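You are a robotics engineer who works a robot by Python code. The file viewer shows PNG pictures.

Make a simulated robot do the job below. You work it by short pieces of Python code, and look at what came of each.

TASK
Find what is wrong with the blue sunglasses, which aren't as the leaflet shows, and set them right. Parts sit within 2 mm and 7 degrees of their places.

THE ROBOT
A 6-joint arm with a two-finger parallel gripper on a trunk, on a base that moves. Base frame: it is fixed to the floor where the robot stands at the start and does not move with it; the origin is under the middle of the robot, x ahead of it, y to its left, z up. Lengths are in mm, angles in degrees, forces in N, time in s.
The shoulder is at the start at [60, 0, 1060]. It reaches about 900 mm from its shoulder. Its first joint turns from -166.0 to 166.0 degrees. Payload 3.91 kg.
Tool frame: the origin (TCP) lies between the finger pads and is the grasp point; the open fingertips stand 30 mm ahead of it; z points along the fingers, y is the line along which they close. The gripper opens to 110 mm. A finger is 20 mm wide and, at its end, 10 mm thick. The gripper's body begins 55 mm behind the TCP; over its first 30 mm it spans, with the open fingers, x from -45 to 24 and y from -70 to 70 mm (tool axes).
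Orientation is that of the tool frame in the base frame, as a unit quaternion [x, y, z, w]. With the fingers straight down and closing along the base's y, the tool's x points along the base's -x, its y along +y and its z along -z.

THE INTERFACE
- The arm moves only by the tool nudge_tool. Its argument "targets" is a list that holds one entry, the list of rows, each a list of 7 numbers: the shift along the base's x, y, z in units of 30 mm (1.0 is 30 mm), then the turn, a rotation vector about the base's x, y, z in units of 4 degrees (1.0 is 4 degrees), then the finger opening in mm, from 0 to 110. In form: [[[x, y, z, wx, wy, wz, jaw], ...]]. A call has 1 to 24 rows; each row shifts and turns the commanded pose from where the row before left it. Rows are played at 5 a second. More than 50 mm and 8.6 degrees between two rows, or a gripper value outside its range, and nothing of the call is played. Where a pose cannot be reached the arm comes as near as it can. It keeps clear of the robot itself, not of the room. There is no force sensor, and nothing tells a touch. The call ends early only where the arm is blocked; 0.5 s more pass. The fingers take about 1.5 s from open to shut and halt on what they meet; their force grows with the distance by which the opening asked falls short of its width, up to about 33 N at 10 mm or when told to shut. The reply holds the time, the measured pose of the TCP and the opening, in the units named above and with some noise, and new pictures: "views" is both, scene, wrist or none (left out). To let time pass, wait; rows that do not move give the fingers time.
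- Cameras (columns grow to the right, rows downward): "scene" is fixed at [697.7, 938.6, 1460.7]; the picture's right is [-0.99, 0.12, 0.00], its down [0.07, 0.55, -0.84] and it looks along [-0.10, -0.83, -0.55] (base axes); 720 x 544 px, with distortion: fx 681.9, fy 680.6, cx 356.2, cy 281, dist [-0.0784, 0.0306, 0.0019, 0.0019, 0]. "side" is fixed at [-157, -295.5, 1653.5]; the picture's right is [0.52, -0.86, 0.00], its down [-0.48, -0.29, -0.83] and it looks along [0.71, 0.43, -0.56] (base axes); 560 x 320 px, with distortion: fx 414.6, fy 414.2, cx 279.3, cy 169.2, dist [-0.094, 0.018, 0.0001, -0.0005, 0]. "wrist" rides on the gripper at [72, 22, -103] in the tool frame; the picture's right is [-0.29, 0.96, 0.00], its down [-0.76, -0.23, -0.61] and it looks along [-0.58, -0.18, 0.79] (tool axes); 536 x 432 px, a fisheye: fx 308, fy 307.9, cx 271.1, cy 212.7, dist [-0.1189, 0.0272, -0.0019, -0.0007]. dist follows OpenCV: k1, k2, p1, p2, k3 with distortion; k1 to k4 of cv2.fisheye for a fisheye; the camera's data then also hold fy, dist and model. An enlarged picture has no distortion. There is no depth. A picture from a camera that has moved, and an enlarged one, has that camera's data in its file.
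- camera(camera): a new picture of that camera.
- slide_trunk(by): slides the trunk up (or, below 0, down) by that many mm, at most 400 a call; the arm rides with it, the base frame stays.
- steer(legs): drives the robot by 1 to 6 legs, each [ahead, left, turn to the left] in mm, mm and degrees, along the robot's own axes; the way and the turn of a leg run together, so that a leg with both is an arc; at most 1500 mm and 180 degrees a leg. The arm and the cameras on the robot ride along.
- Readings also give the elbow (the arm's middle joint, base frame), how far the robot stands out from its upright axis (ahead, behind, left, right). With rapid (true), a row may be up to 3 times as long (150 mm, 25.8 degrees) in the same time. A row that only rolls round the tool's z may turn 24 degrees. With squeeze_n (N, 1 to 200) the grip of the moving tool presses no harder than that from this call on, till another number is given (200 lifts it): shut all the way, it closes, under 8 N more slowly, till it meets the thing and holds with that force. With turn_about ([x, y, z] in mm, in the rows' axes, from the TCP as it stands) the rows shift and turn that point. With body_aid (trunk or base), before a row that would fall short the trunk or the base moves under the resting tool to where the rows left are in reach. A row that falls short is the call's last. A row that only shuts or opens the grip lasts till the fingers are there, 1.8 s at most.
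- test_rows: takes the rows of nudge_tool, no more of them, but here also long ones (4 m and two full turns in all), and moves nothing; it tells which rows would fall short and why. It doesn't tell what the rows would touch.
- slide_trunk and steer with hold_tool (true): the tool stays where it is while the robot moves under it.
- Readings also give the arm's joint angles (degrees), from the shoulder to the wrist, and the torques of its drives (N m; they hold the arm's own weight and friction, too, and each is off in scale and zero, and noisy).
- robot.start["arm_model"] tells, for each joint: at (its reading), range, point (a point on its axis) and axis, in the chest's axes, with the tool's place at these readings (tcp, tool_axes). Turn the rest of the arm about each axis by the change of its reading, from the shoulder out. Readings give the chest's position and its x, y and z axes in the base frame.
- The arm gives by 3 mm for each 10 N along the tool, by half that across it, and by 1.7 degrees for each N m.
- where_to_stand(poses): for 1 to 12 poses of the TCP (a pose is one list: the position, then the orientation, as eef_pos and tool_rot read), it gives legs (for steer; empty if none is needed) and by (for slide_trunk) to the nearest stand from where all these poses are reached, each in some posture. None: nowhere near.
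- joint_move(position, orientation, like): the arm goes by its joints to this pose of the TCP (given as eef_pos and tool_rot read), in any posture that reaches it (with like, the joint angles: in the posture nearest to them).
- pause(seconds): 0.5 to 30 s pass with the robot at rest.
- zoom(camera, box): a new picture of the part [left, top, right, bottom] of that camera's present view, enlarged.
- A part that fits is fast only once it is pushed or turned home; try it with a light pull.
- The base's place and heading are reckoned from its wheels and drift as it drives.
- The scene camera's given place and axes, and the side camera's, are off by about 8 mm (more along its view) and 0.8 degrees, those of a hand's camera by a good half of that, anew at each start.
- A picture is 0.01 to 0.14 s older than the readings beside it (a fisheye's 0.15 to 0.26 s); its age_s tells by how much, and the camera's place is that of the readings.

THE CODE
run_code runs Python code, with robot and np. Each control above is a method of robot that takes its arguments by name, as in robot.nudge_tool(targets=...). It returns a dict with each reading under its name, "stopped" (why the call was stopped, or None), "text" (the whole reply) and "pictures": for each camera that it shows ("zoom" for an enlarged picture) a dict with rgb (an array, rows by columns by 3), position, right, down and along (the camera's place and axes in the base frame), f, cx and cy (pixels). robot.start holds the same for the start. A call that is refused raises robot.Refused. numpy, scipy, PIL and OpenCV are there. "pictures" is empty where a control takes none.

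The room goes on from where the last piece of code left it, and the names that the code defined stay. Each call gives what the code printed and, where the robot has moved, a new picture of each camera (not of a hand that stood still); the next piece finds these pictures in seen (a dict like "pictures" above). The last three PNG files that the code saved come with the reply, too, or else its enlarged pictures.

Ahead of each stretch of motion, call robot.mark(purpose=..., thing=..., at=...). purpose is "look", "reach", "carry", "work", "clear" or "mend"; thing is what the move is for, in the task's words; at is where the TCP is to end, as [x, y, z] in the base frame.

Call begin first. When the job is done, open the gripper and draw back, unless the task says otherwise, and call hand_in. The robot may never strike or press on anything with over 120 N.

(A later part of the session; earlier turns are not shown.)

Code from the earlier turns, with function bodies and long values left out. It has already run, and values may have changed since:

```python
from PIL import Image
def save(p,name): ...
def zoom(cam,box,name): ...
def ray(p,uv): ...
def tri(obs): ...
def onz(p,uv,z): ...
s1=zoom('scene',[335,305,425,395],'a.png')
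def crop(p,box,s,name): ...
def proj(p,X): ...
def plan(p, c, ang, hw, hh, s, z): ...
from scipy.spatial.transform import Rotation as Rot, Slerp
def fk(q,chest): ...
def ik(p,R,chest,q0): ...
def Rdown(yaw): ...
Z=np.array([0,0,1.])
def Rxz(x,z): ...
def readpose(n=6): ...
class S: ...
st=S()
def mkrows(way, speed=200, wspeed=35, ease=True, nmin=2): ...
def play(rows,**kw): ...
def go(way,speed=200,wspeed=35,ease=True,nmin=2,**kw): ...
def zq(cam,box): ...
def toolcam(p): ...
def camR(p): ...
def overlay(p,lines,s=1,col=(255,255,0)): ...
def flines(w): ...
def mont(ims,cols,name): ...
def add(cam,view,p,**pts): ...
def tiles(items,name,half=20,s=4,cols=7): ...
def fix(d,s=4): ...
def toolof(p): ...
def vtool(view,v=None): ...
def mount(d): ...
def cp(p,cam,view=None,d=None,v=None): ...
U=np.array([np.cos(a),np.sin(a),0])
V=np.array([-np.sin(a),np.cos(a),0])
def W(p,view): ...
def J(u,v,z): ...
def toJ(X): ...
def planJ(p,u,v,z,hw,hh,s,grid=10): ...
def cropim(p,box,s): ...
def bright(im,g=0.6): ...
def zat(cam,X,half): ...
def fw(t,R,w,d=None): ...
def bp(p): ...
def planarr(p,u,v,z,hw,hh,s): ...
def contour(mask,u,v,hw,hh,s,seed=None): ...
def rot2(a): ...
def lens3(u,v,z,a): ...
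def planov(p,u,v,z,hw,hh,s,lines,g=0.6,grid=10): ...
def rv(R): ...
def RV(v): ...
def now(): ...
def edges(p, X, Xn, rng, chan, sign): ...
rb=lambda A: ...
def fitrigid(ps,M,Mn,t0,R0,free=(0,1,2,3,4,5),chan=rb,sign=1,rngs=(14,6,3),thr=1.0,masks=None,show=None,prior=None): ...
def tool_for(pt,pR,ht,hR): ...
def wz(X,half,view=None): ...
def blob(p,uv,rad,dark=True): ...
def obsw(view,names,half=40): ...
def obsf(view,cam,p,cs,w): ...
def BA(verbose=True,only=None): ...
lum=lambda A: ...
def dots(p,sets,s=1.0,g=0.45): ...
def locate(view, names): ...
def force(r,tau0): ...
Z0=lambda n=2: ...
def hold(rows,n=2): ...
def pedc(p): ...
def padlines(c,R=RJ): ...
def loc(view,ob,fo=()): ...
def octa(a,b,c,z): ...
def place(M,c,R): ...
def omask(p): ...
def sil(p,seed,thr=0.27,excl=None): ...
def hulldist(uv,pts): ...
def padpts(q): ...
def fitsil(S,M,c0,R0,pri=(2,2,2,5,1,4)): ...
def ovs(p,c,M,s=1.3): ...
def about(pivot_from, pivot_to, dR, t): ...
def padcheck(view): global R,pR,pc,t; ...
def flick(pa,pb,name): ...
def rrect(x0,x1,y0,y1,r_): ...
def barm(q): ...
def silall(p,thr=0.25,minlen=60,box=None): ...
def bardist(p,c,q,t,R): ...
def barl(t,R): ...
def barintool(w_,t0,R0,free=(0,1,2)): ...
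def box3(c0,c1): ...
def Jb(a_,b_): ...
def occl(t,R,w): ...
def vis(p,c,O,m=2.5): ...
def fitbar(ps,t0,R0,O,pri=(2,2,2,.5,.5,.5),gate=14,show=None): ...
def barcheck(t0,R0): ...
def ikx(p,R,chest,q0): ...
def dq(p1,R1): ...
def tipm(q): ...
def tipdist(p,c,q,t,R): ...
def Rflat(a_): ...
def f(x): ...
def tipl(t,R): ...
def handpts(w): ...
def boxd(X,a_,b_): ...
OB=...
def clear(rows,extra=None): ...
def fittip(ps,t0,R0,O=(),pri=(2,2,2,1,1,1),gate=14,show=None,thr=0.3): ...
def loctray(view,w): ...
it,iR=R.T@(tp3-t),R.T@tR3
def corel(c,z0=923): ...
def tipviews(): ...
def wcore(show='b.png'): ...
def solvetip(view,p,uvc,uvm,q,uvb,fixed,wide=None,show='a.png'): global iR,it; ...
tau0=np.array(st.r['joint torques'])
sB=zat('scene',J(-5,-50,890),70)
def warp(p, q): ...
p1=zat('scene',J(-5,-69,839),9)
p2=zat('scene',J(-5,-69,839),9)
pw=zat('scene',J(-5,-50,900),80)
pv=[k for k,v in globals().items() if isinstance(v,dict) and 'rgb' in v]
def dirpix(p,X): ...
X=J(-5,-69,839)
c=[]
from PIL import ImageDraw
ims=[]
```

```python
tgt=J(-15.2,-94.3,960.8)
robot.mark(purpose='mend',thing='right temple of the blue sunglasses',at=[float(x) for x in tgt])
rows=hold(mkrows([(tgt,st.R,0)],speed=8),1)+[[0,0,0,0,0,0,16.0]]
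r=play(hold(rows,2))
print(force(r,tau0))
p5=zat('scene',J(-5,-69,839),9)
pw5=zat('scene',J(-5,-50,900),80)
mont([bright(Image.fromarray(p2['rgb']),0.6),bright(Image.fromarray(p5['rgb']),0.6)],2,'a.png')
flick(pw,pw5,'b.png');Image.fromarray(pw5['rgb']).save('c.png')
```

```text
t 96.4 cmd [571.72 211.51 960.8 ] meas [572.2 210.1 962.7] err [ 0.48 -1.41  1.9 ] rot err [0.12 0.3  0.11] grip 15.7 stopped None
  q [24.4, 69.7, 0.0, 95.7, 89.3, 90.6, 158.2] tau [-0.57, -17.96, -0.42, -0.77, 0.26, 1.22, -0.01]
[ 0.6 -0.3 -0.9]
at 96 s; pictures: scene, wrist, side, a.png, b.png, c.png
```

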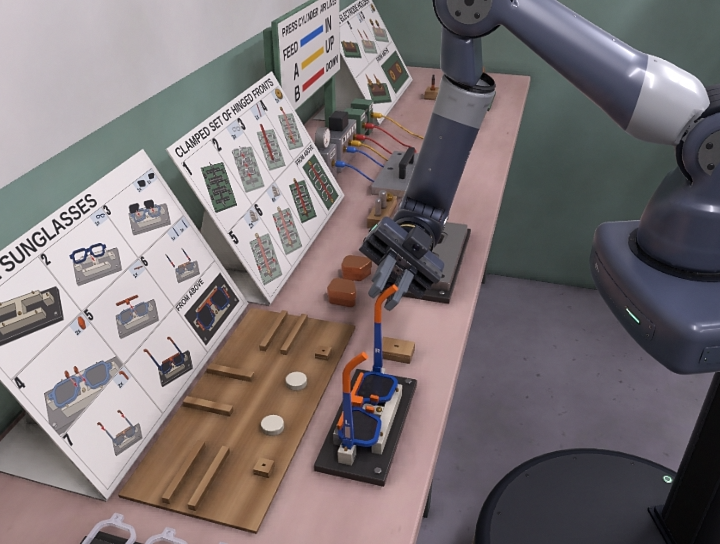

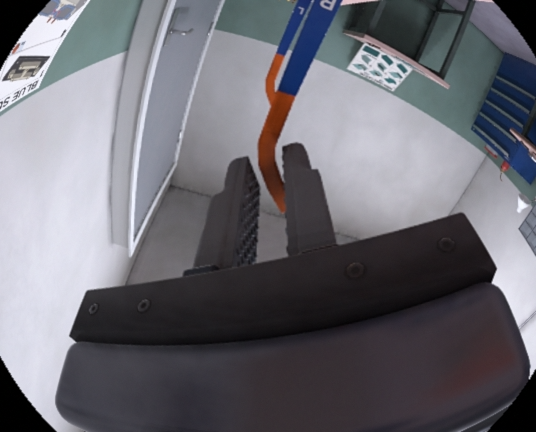

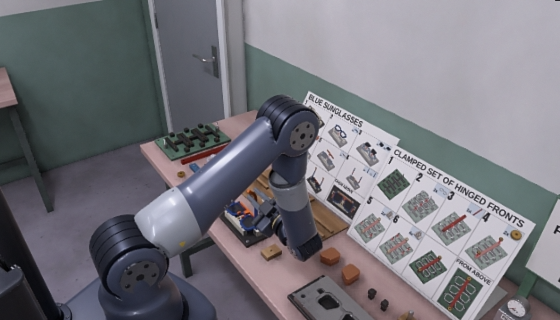

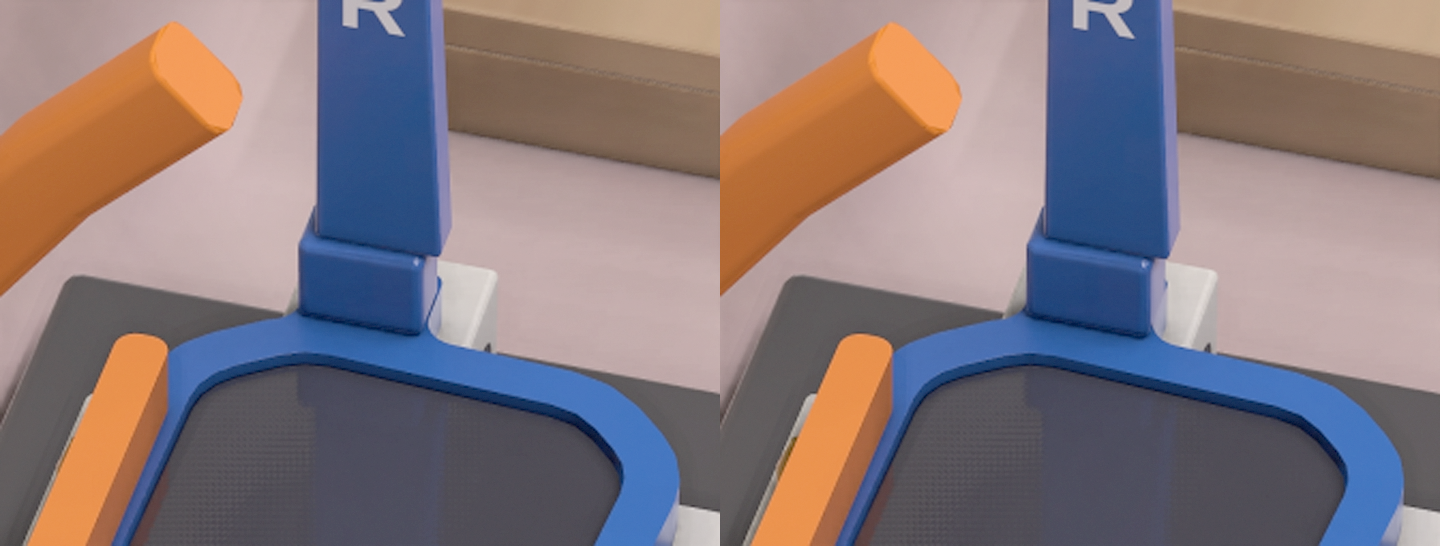

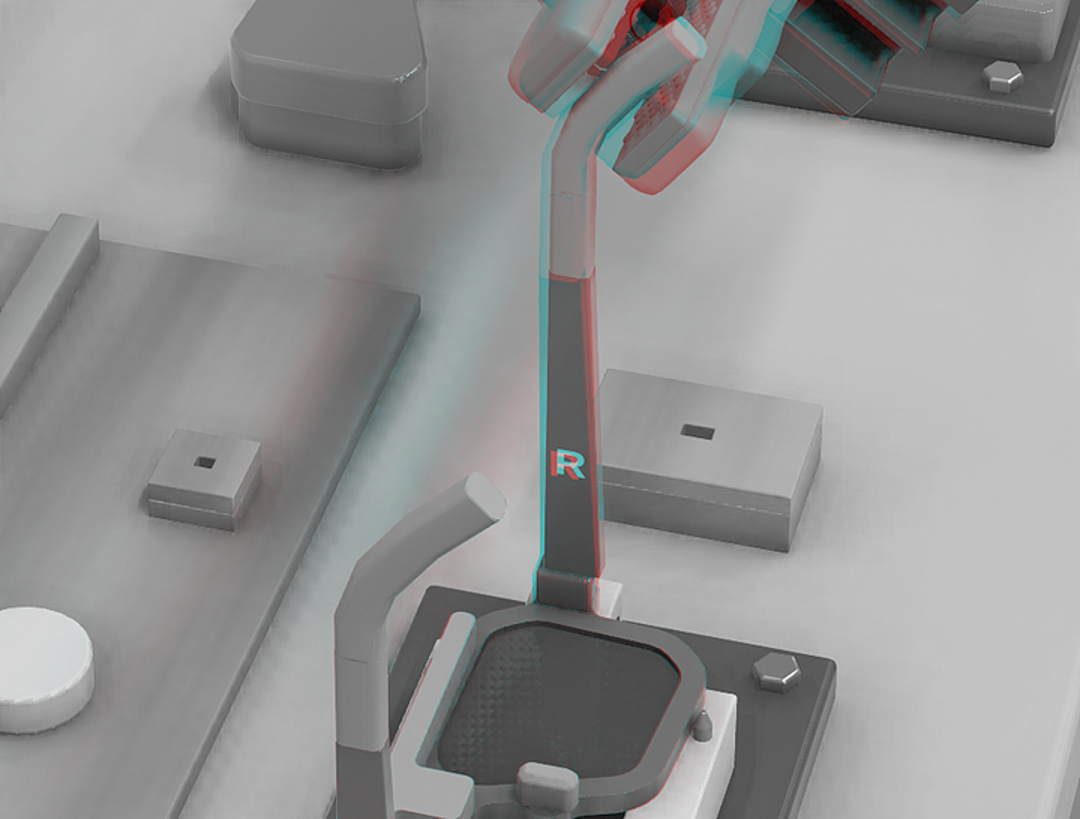

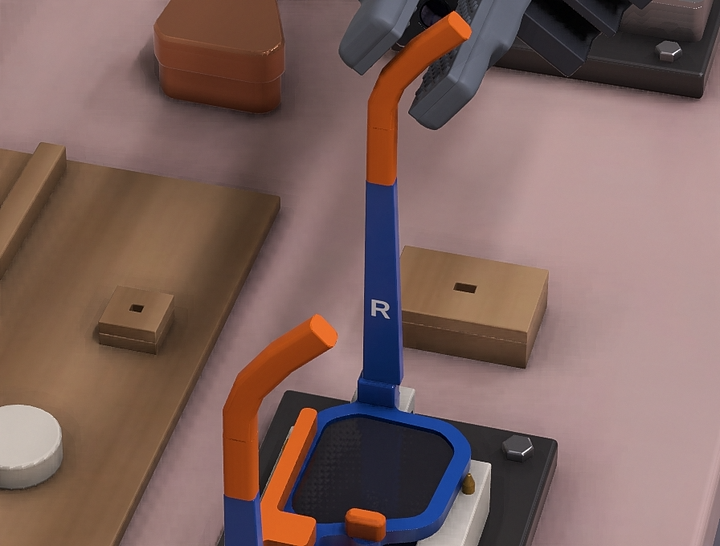

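```python
a1=zq('wrist',[225,130,325,230])
a2=zat('scene',J(-18,-70,965),22)
mont([bright(Image.fromarray(a1['rgb']),0.6),bright(Image.fromarray(a2['rgb']),0.6)],2,'a.png')
flick(warp(s1,pw5),pw5,'b.png');flick(warp(sB,pw5),pw5,'c.png')
```

```text
at 96 s; pictures: a.png, b.png, c.png
```

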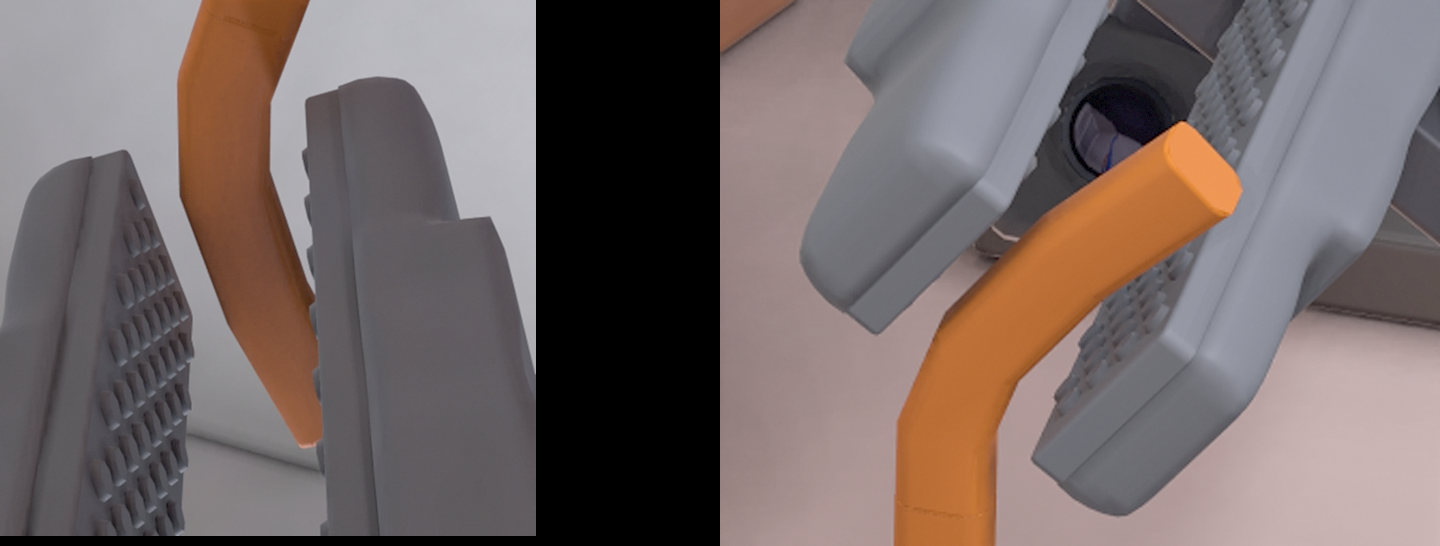

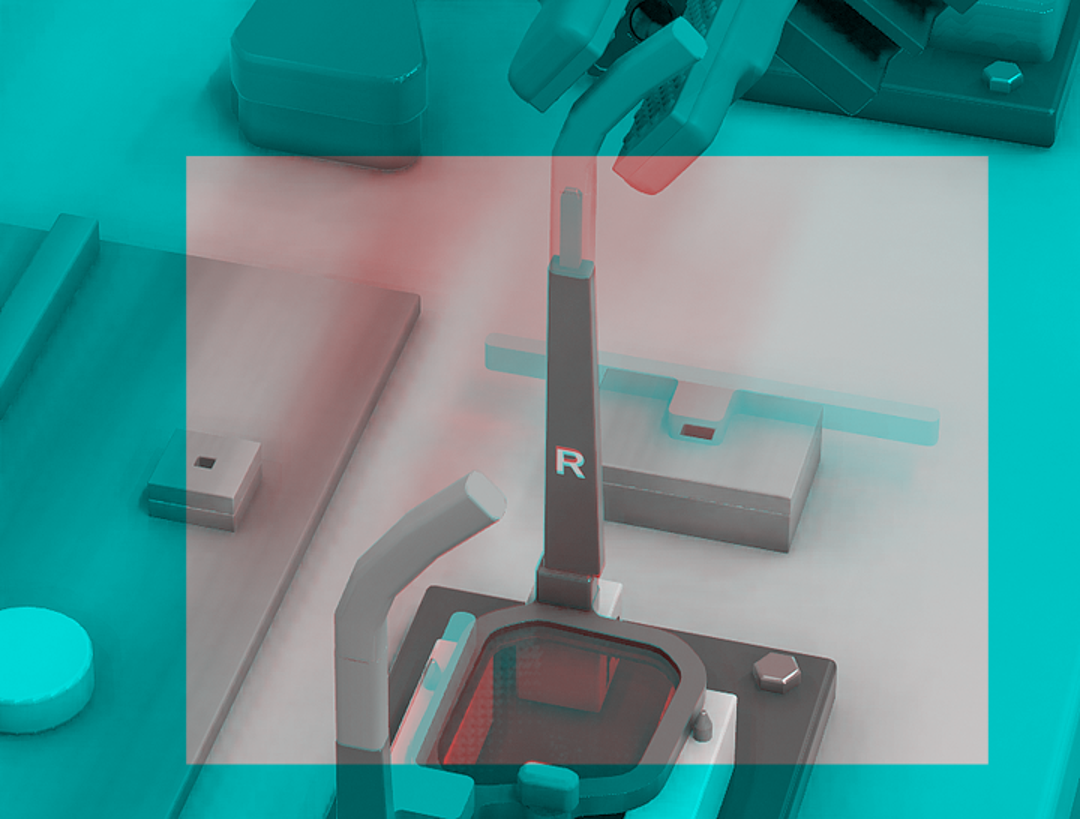

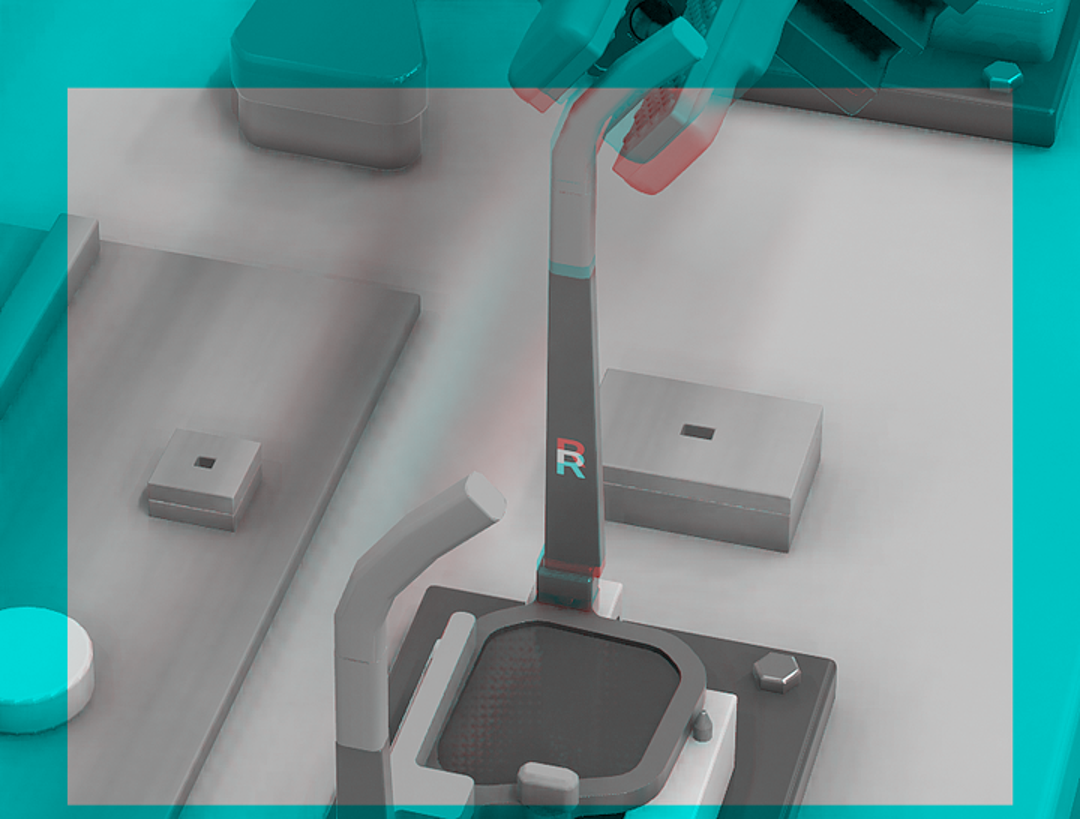

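```python
ch=np.array(st.r['chest position']);q=st.r['joint angles']
def Rg(th,up):
    t=np.radians(th);z=np.cos(t)*V-np.sin(t)*Z;x=(np.cos(t)*Z+np.sin(t)*V)*(1 if up else -1);return np.array([x,np.cross(z,x),z]).T
for up in (0,1):
    for th in (0,15,30,45,55):
        R_=Rg(th,up);p_=J(-5.5,-69.3,875)-22*R_[:,2]
        q0=list(q); 
        if up: q0[6]-=143
        print(up,th,ikx(p_,R_,ch,q0).round(1))
print([(j['range']) for j in robot.start['arm_model']['joints']] if 'joints' in robot.start['arm_model'] else robot.start['arm_model'])
```

```text
0 0 [ 23.8  83.5  84.8  89.3  90.1 191.6]
0 15 [ 22.6  74.3  91.3  86.6  75.3 194.9]
0 30 [ 19.4  65.7  95.8  83.   60.5 201.3]
0 45 [ 14.2  58.5  98.   75.3  46.2 213.2]
0 55 [ 10.   54.9  98.   65.1  38.  226.3]
1 0 [23.8 83.6 84.8 89.3 90.1 11.6]
1 15 [22.6 74.3 91.3 86.6 75.3 14.9]
1 30 [19.4 65.7 95.8 83.  60.5 21.3]
1 45 [14.2 58.5 98.  75.3 46.2 33.2]
1 55 [10.  54.9 98.  65.1 38.  46.3]
{'at': [-39.23, 6.04, 0.0, 79.19, 0.0, 94.76, 39.23], 'range': [[-164.0, 164.0], [-84.0, 118.0], [0.0, 0.0], [2.0, 152.0], [-164.0, 164.0], [-115.0, 115.0], [-172.0, 172.0]], 'point': [[59.9, -0.7, -165.5], [59.8, -0.9, 0.2], [68.7, 6.3, 108.8], [66.4, 4.2, 365.3], [151.3, 73.6, 344.4], [327.7, 217.6, 363.6], [327.7, 217.6, 293.6]], 'axis': [[0.0002, 0.0008, -1.0], [-0.6324, 0.7746, 0.0005], [0.0, 0.0, 0.0], [-0.6324, 0.7746, 0.0005], [0.7719, 0.6302, 0.0838], [-0.6324, 0.7746, 0.0005], [0.0002, 0.0008, -1.0]], 'slides': [False, False, False, False, False, False, False], 'tcp': [327.7, 217.7, 158.6], 'tool_axes': [[-1.0, 0.0, -0.0002], [0.0, 1.0, 0.0008], [0.0002, 0.0008, -1.0]]}
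at 96 s; pictures: none, as the robot has not moved
```

```python
e=zat('scene',J(-5,-69,880),32);ce=cp(e,'scene')
def onv(p,uv,v):
    d=p['along']+p['right']*(uv[0]-p['cx'])/p['f']+p['down']*(uv[1]-p['cy'])/p['f'];o=p['position']
    t=((J(0,v,0)-o)@V)/(d@V);return toJ(o+t*d)
im=e['rgb'].astype(int);blue=(im[...,2]-im[...,0]>25)
for y in range(20,500,30):
    xs=np.where(blue[y,250:480])[0]+250
    if len(xs): print(y,xs.min(),xs.max(),onv(ce,(xs.min()-.5,y),-67.3),onv(ce,(xs.max()+.5,y),-71.3))
overlay(ce,[[J(-5.1,-67.3,z) for z in (837,921)],[J(-10,-67.3,875),J(0,-67.3,875)]],1.5).save('a.png')
```

```text
20 342 417 [ -1.56 -67.3  919.3 ] [ -9.82 -71.3  918.12]
50 341 417 [ -1.48 -67.3  914.86] [ -9.89 -71.3  913.7 ]
80 340 418 [ -1.41 -67.3  910.4 ] [-10.08 -71.3  909.29]
110 340 420 [ -1.45 -67.3  905.94] [-10.4  -71.3  904.87]
140 340 421 [ -1.5  -67.3  901.46] [-10.59 -71.3  900.41]
170 339 422 [ -1.42 -67.3  896.92] [-10.79 -71.3  895.93]
200 338 422 [ -1.34 -67.3  892.36] [-10.87 -71.3  891.39]
230 338 423 [ -1.39 -67.3  887.8 ] [-11.07 -71.3  886.86]
260 338 424 [ -1.44 -67.3  883.22] [-11.27 -71.3  882.3 ]
290 337 425 [ -1.36 -67.3  878.58] [-11.47 -71.3  877.72]
320 337 426 [ -1.4  -67.3  873.95] [-11.67 -71.3  873.11]
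350 336 428 [ -1.33 -67.3  869.26] [-12.   -71.3  868.51]
380 336 429 [ -1.37 -67.3  864.58] [-12.2  -71.3  863.85]
410 335 430 [ -1.29 -67.3  859.84] [-12.41 -71.3  859.17]
440 335 431 [ -1.34 -67.3  855.1 ] [-12.61 -71.3  854.47]
470 334 431 [ -1.26 -67.3  850.3 ] [-12.7  -71.3  849.71]
at 96 s; pictures: a.png
```

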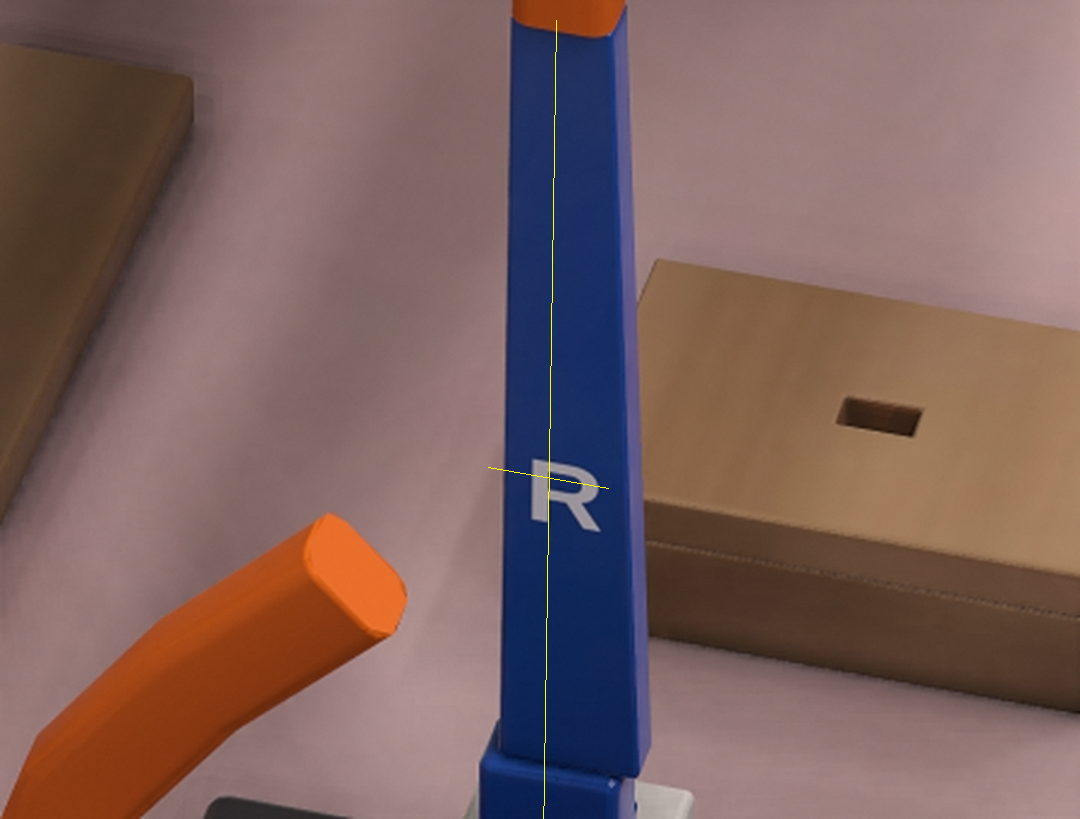

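```python
OB['Rtemple']=((-13,-73,836),(1,-66,960));OB['Rtip']=((-37,-73,950),(1,-66,987));OB['frame']=((-30,-75,820),(25,75,847))
RG=RV(V*1.1)@Rg(15,1);G=J(-6.55,-69.3,872)-5*RG[:,2]
sl=Slerp([0,1],Rot.from_matrix(np.array([st.R,RG])))
way=[(J(-15.2,-111,961),st.R,22),(J(-12,-132,930),sl(0.45).as_matrix(),24),(G-44*RG[:,2],RG,24),(G,RG,24)]
rows=mkrows(way,speed=60,wspeed=41)
print(len(rows));clear(rows)
for i in range(0,1): print(robot.test_rows(targets=[rows[:24]])['text'])
print(np.abs(np.linalg.norm(np.array(rows)[:,3:6],axis=1)*4).round(1))
pp=st.p+np.cumsum(np.array(rows)[:,:3]*30,0);print(np.array([toJ(x) for x in pp]).round(0).T)
```

```text
25
Ltemple [132 138 146 152 156 159 161 163 165 165 165 165 164 163 162 161 160 158 155 152 147 137 123 113 109]
Ltip [132 138 146 152 156 159 161 163 165 165 165 165 164 164 163 163 163 163 163 164 161 153 143 135 132]
Rtemple [ 0  0  7 12 16 20 23 24 25 26 26 26 25 25 24 23 21 18 16 13  8  0  0  0  0]
leaflet [185 185 182 176 165 155 147 141 138 132 128 126 126 128 132 138 147 157 170 182 185 185 185 185 186]
bench [31 31 32 35 40 46 53 61 62 57 52 48 45 44 43 43 44 40 38 37 34 31 28 26 26]
Rtip [ 0  0  7 12 16 19 22 24 25 26 26 26 26 27 29 33 38 44 51 58 63 65 65 64 62]
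frame [92 92 90 87 84 80 75 71 67 63 58 54 50 46 42 38 34 31 28 26 20 14 11  9  8]
every row is in reach
[0.  0.  4.6 8.  8.  8.  8.  8.  8.  8.  8.  8.  8.  8.  8.  8.  8.  8.  8.  8.  2.  0.  0.  0.  0. ]
[[ -15.  -15.  -15.  -14.  -14.  -13.  -13.  -12.  -12.  -12.  -12.  -12.  -11.  -11.  -10.  -10.   -9.   -8.   -7.   -7.   -6.   -6.   -6.   -6.   -7.]
 [ -98. -108. -114. -118. -122. -125. -128. -130. -131. -132. -132. -132. -131. -130. -129. -127. -125. -123. -120. -117. -112. -102.  -89.  -78.  -74.]
 [ 961.  961.  961.  959.  956.  952.  947.  942.  937.  932.  928.  923.  918.  913.  908.  903.  898.  894.  889.  886.  882.  879.  876.  874.  873.]]
at 96 s; pictures: scene, wrist, side
```

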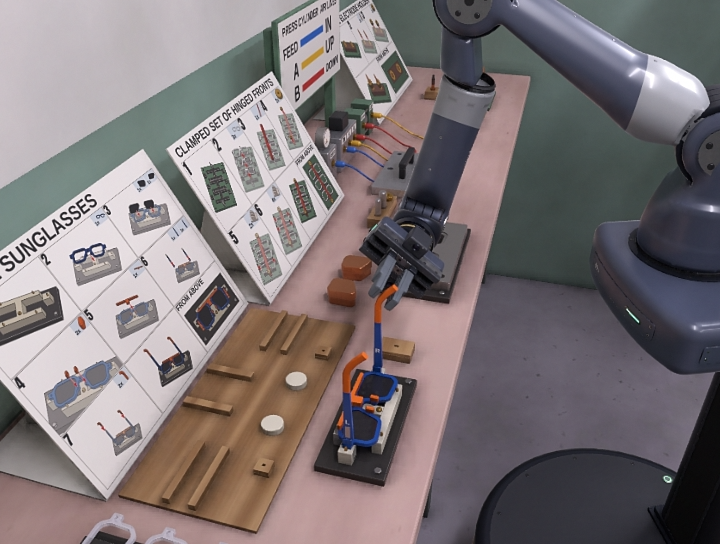

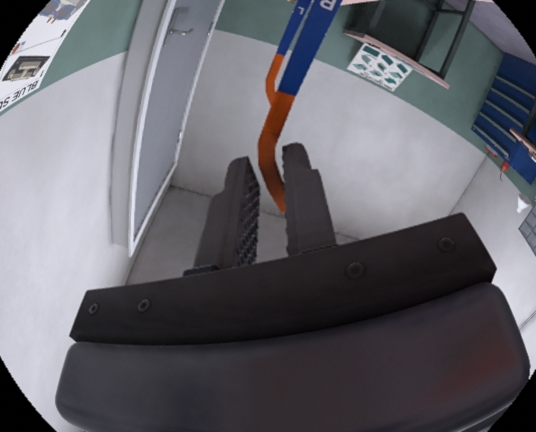

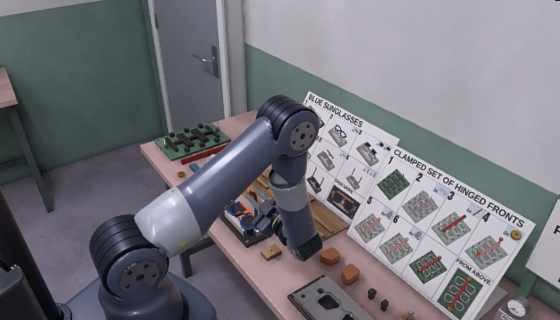

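```python
rows=mkrows(way,speed=66,wspeed=42);print(len(rows),np.linalg.norm(np.array(rows)[:,3:6],axis=1).max()*4)
assert len(rows)<=24
robot.mark(purpose='mend',thing='right temple of the blue sunglasses',at=[float(x) for x in G])
r=play(rows)
r=play([[0,0,0,0,0,0,24.0]])
tau1=np.array(r['joint torques']);t_,R_=now()
e2=zat('scene',J(-5,-69,870),32)
a1=wz(J(-6.5,-69.3,872),50)
mont([bright(Image.fromarray(e2['rgb']),0.7),bright(Image.fromarray(a1['rgb']),0.7)],2,'a.png')
```

```text
24 8.244932102340092
t 101.6 cmd [587.61 226.67 873.29] meas [586.7 225.  874.9] err [-0.91 -1.67  1.61] rot err [ 0.29 -0.04  0.08] grip 23.4 stopped None
  q [20.5, 75.3, 0.0, 90.4, 88.3, 75.2, 16.0] tau [-0.4, -19.04, -0.52, -0.71, 0.28, 1.15, 0.02]
t 101.9 cmd [587.61 226.67 873.29] meas [586.6 224.9 875. ] err [-1.01 -1.77  1.71] rot err [ 0.29 -0.04  0.08] grip 23.4 stopped None
  q [20.6, 75.3, 0.0, 90.4, 88.3, 75.2, 16.0] tau [-0.35, -18.87, -0.44, -0.84, 0.24, 1.22, -0.01]
cam-read [589.11 225.19 875.94] J [ -4.56 -74.9  875.94] read J [ -6.76 -76.15 875.  ] cmd J [ -6.53 -74.13 873.29] rot err [ 0.21 -0.02  0.06]
at 102 s; pictures: scene, wrist, side, a.png
```

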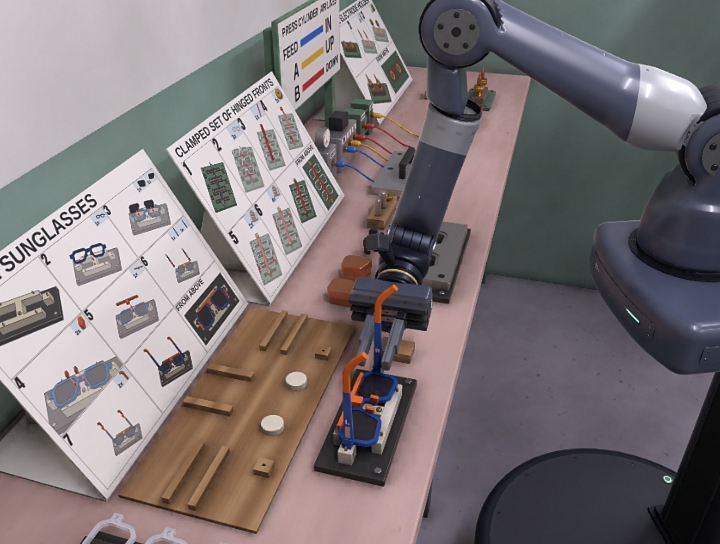

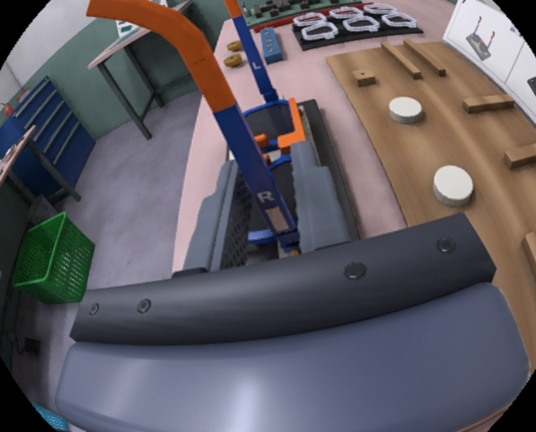

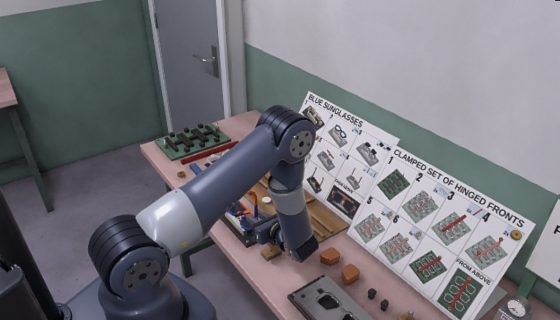

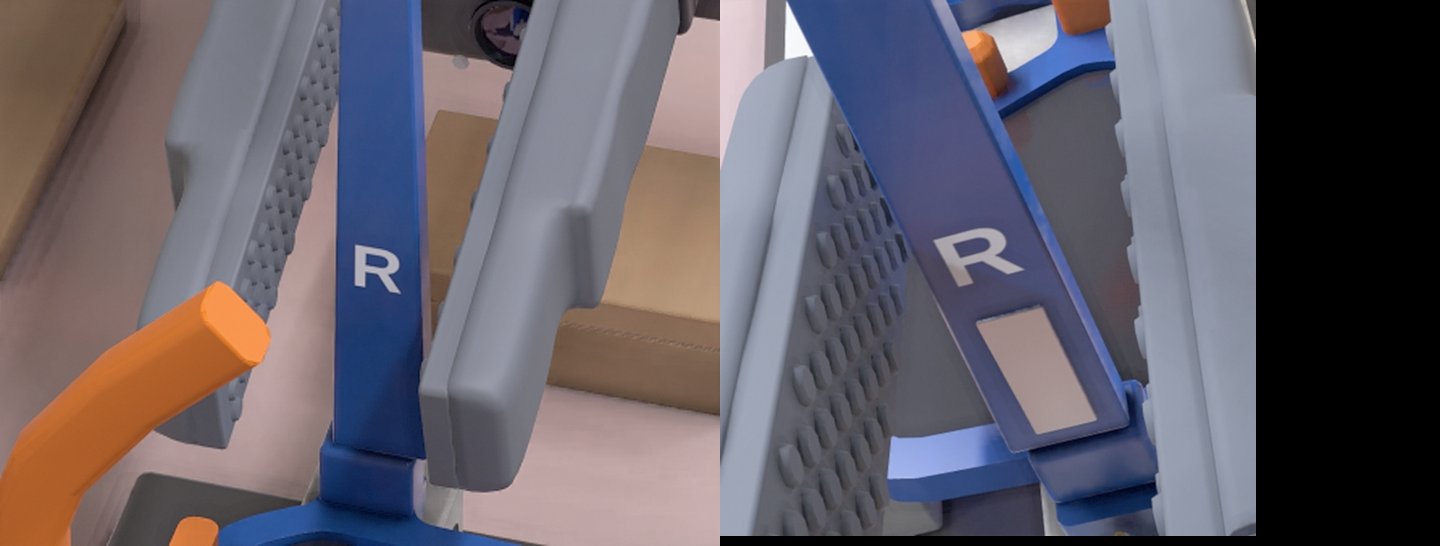

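```python
c2=cp(e2,'scene')
for v in (-48,-49.5,-51):
    A=onv(c2,(223,447),v);B=onv(c2,(428,484),v);print(v,A,B,(A+B)/2)
# wrist: edges of the outer face in the tool frame
ct=cp(a1,'wrist','tool')
def ray(p,uv): d=p['along']+p['right']*(uv[0]-p['cx'])/p['f']+p['down']*(uv[1]-p['cy'])/p['f'];return d/np.linalg.norm(d)
im=a1['rgb'].astype(int)
nV=R_.T@V
for off in (3,4.5,6):   # distance of the outer face ahead of the TCP, along V
    out=[]
    for uv in [(68,0),(190,250),(288,450),(243,30),(330,215),(410,400)]:
        d=ray(ct,uv);t=(off-ct['position']@nV)/(d@nV);out.append(ct['position']+t*d)
    print(off);print(np.array(out).round(1).T)
bright(Image.fromarray(a1['rgb']),0.7).resize((1072,1072),Image.BICUBIC).save('a.png')
```

```text
-48 [  7.28 -48.   858.21] [-17.99 -48.   858.37] [ -5.355 -48.    858.29 ]
-49.5 [  7.7  -49.5  856.89] [-17.63 -49.5  857.05] [ -4.965 -49.5   856.97 ]
-51 [  8.12 -51.   855.57] [-17.27 -51.   855.73] [ -4.575 -51.    855.65 ]
3
[[ 30.1   4.5 -24.5  23.9   4.4 -21.1]
 [ -5.6  -6.3  -7.1   4.6   5.2   5.5]
 [ -4.8   1.9   9.6  -3.2   1.9   8.7]]
4.5
[[ 29.4   3.3 -26.2  23.1   3.3 -22.7]
 [ -6.1  -6.8  -7.6   4.2   4.9   5.2]
 [ -3.1   3.8  11.6  -1.4   3.8  10.6]]
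6
[[ 28.7   2.1 -27.9  22.2   2.1 -24.4]
 [ -6.6  -7.4  -8.1   3.9   4.6   4.9]
 [ -1.3   5.7  13.6   0.3   5.7  12.6]]
at 102 s; pictures: a.png
```

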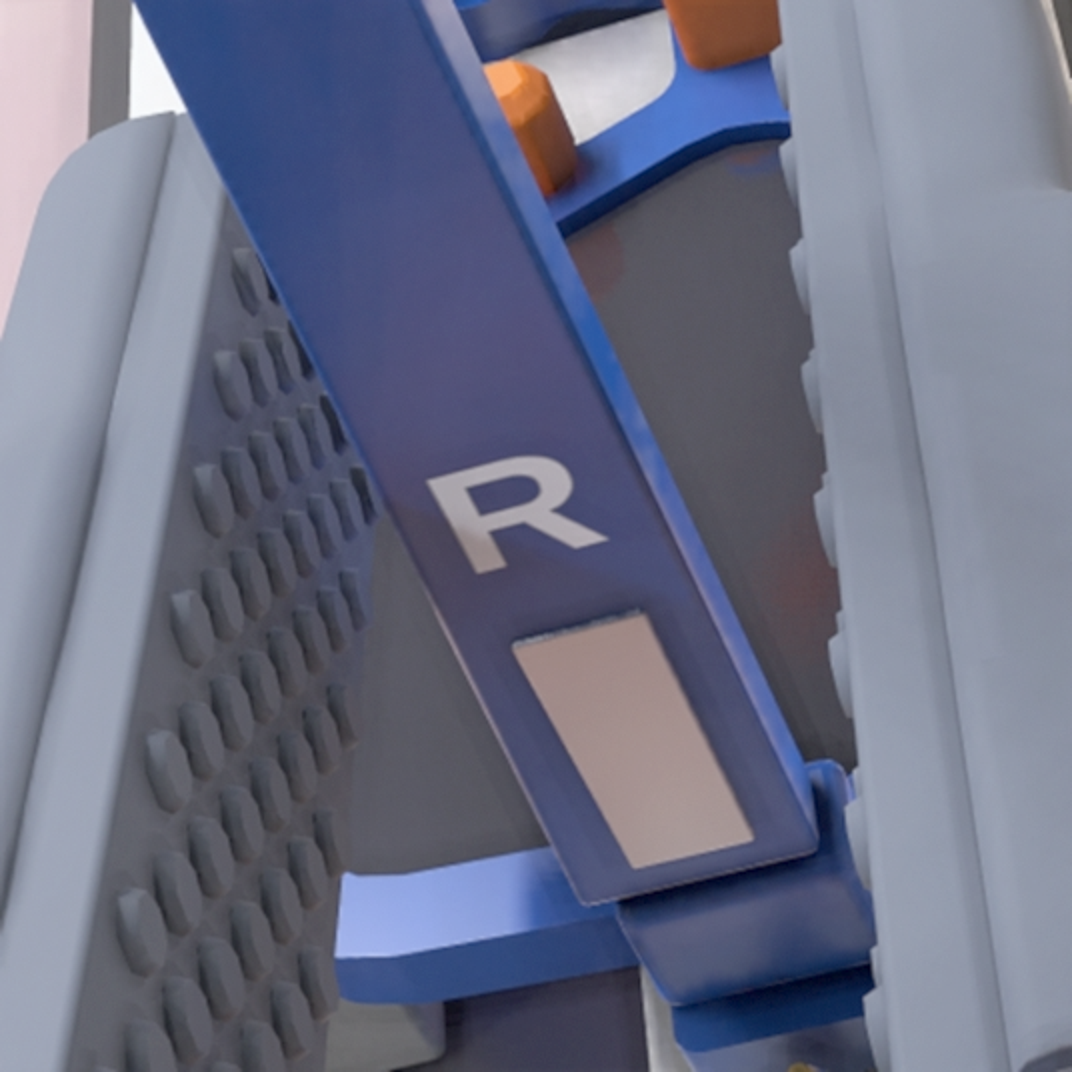

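```python
r=play(hold(mkrows([(st.p-1.7*U,st.R,15)],speed=5),1))
tau1=np.array(r['joint torques']);t_,R_=now()
e3=zat('scene',J(-5,-69,870),32)
a2=wz(J(-6.5,-69.3,872),50)
mont([bright(Image.fromarray(e3['rgb']),0.7),bright(Image.fromarray(a2['rgb']),0.7)],2,'a.png')
flick(warp(a1,a2),a2,'b.png')
```

```text
t 103.8 cmd [586.04 227.33 873.29] meas [586.1 225.7 873.5] err [ 0.06 -1.63  0.21] rot err [ 0.28  0.23 -0.14] grip 15.0 stopped None
  q [20.5, 75.4, 0.0, 90.5, 88.3, 75.1, 16.1] tau [-0.53, -18.89, -0.6, -0.74, 0.24, 1.12, 0.02]
cam-read [588.1  227.   875.49] J [ -6.2  -73.63 875.49] read J [ -7.53 -75.61 873.5 ] cmd J [ -8.23 -74.13 873.29] rot err [ 0.28  0.35 -0.02]
at 104 s; pictures: scene, wrist, side, a.png, b.png
```

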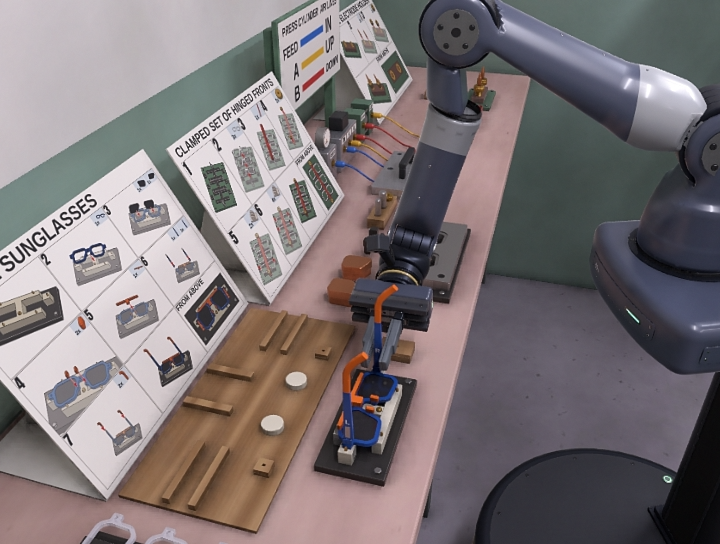

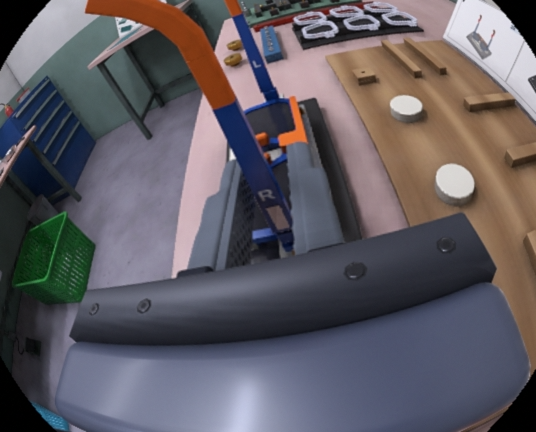

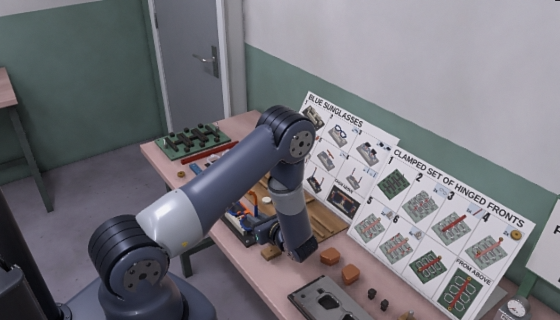

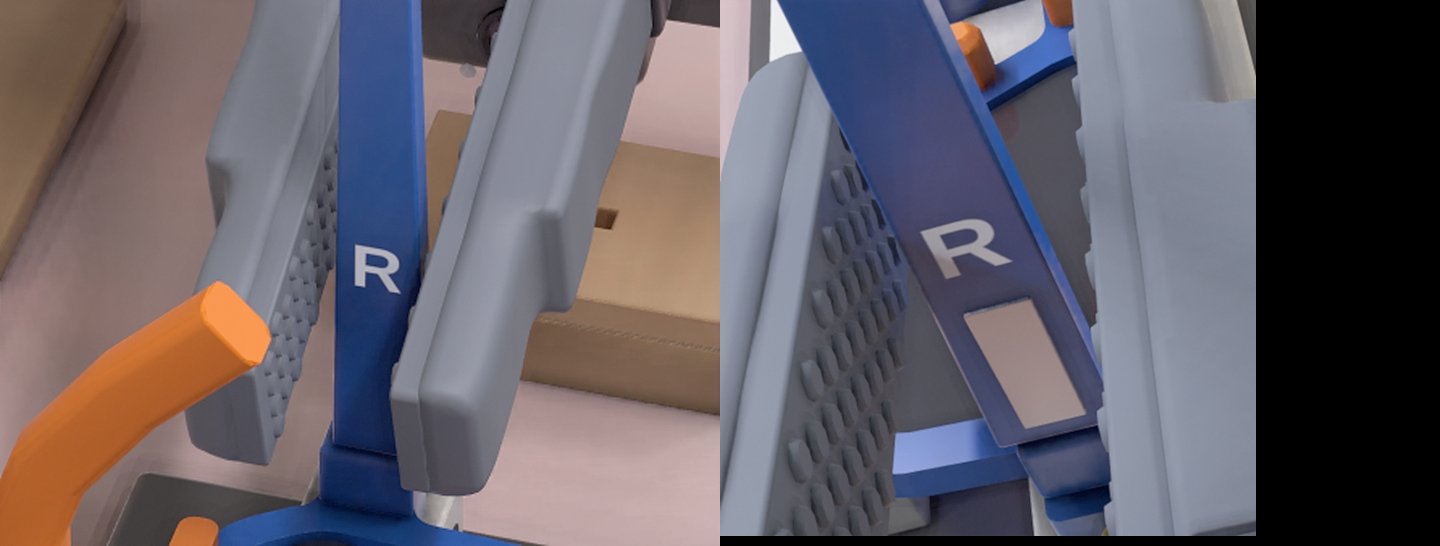

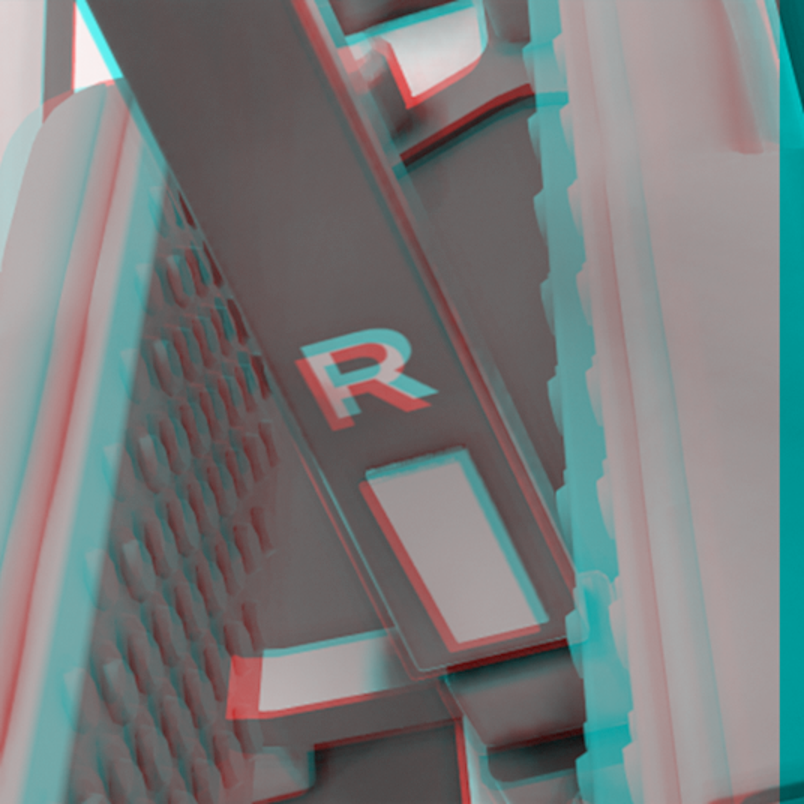

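```python
d=-0.4*U/30
r=play([[*map(float,d),0,0,0,15.0],[0,0,0,0,0,0,0.0],[0,0,0,0,0,0,0.0]],squeeze_n=30)
print(force(r,tau1))
e4=zat('scene',J(-5,-69,870),32)
p6=zat('scene',J(-5,-69,839),9);pw6=zat('scene',J(-5,-50,900),80)
mont([bright(Image.fromarray(p5['rgb']),0.6),bright(Image.fromarray(p6['rgb']),0.6)],2,'a.png')
flick(pw5,pw6,'b.png')
```

```text
t 104.7 cmd [585.67 227.49 873.29] meas [585.8 226.1 873.8] err [ 0.13 -1.39  0.51] rot err [ 0.11 -0.06  0.13] grip 9.9 stopped None
  q [20.6, 75.4, 0.0, 90.5, 88.3, 75.2, 15.6] tau [-0.41, -18.4, -0.43, -1.14, 0.25, 1.2, -0.02]
[-0.7 -0.2  1.2]
at 105 s; pictures: scene, wrist, side, a.png, b.png
```

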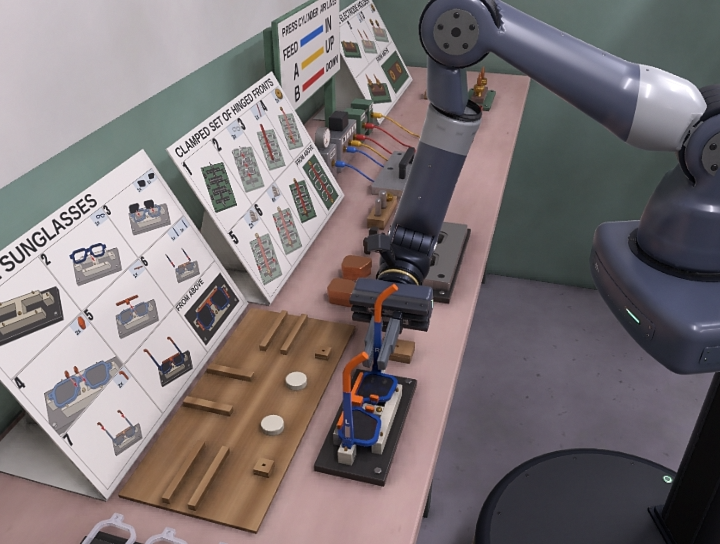

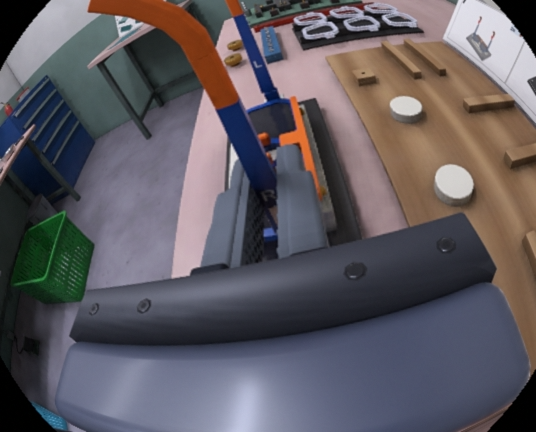

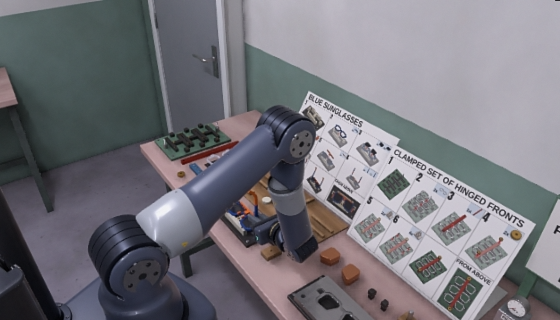

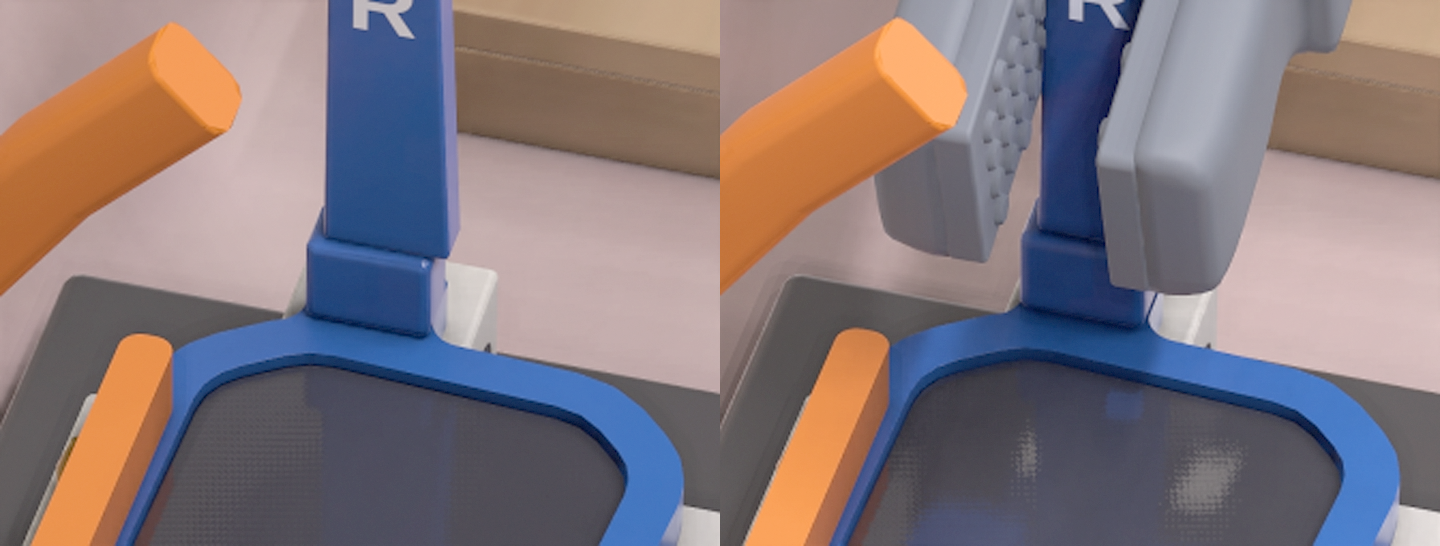

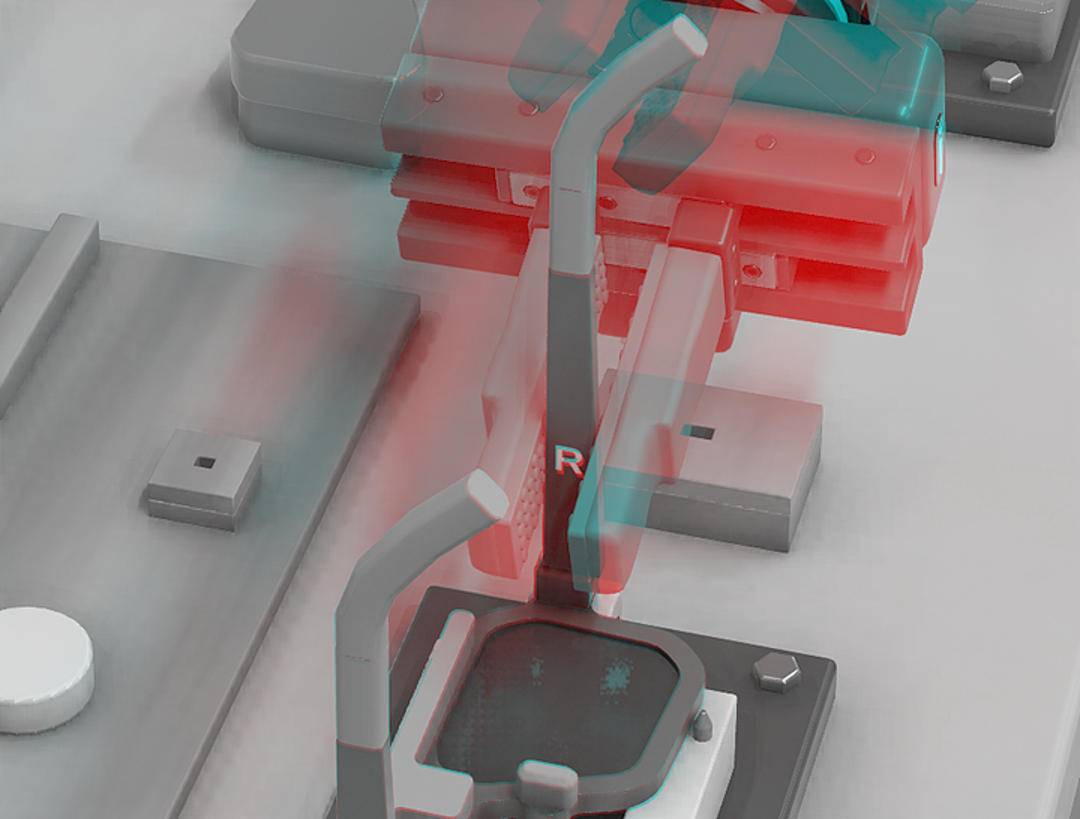

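```python
g0=st.p.copy()
tgt=g0-6*Z+0.6*V
robot.mark(purpose='work',thing='right temple of the blue sunglasses',at=[float(x) for x in tgt])
r=play(hold(mkrows([(tgt,st.R,0)],speed=8),2),squeeze_n=30)
print(force(r,tau1))
p7=zat('scene',J(-5,-69,839),9);pw7=zat('scene',J(-5,-50,900),80)
mont([bright(Image.fromarray(p6['rgb']),0.6),bright(Image.fromarray(p7['rgb']),0.6)],2,'a.png')
flick(pw6,pw7,'b.png')
```

```text
t 106.4 cmd [585.91 228.04 867.29] meas [585.7 226.1 873.5] err [-0.21 -1.94  6.21] rot err [ 0.55 -0.47 -0.12] grip 9.9 stopped None
  q [20.6, 75.8, 0.0, 90.2, 88.5, 75.6, 15.4] tau [-1.15, -11.39, -0.51, 0.2, -0.63, -2.49, -0.07]
[-0.4 -1.8 18.9]
at 106 s; pictures: scene, wrist, side, a.png, b.png
```

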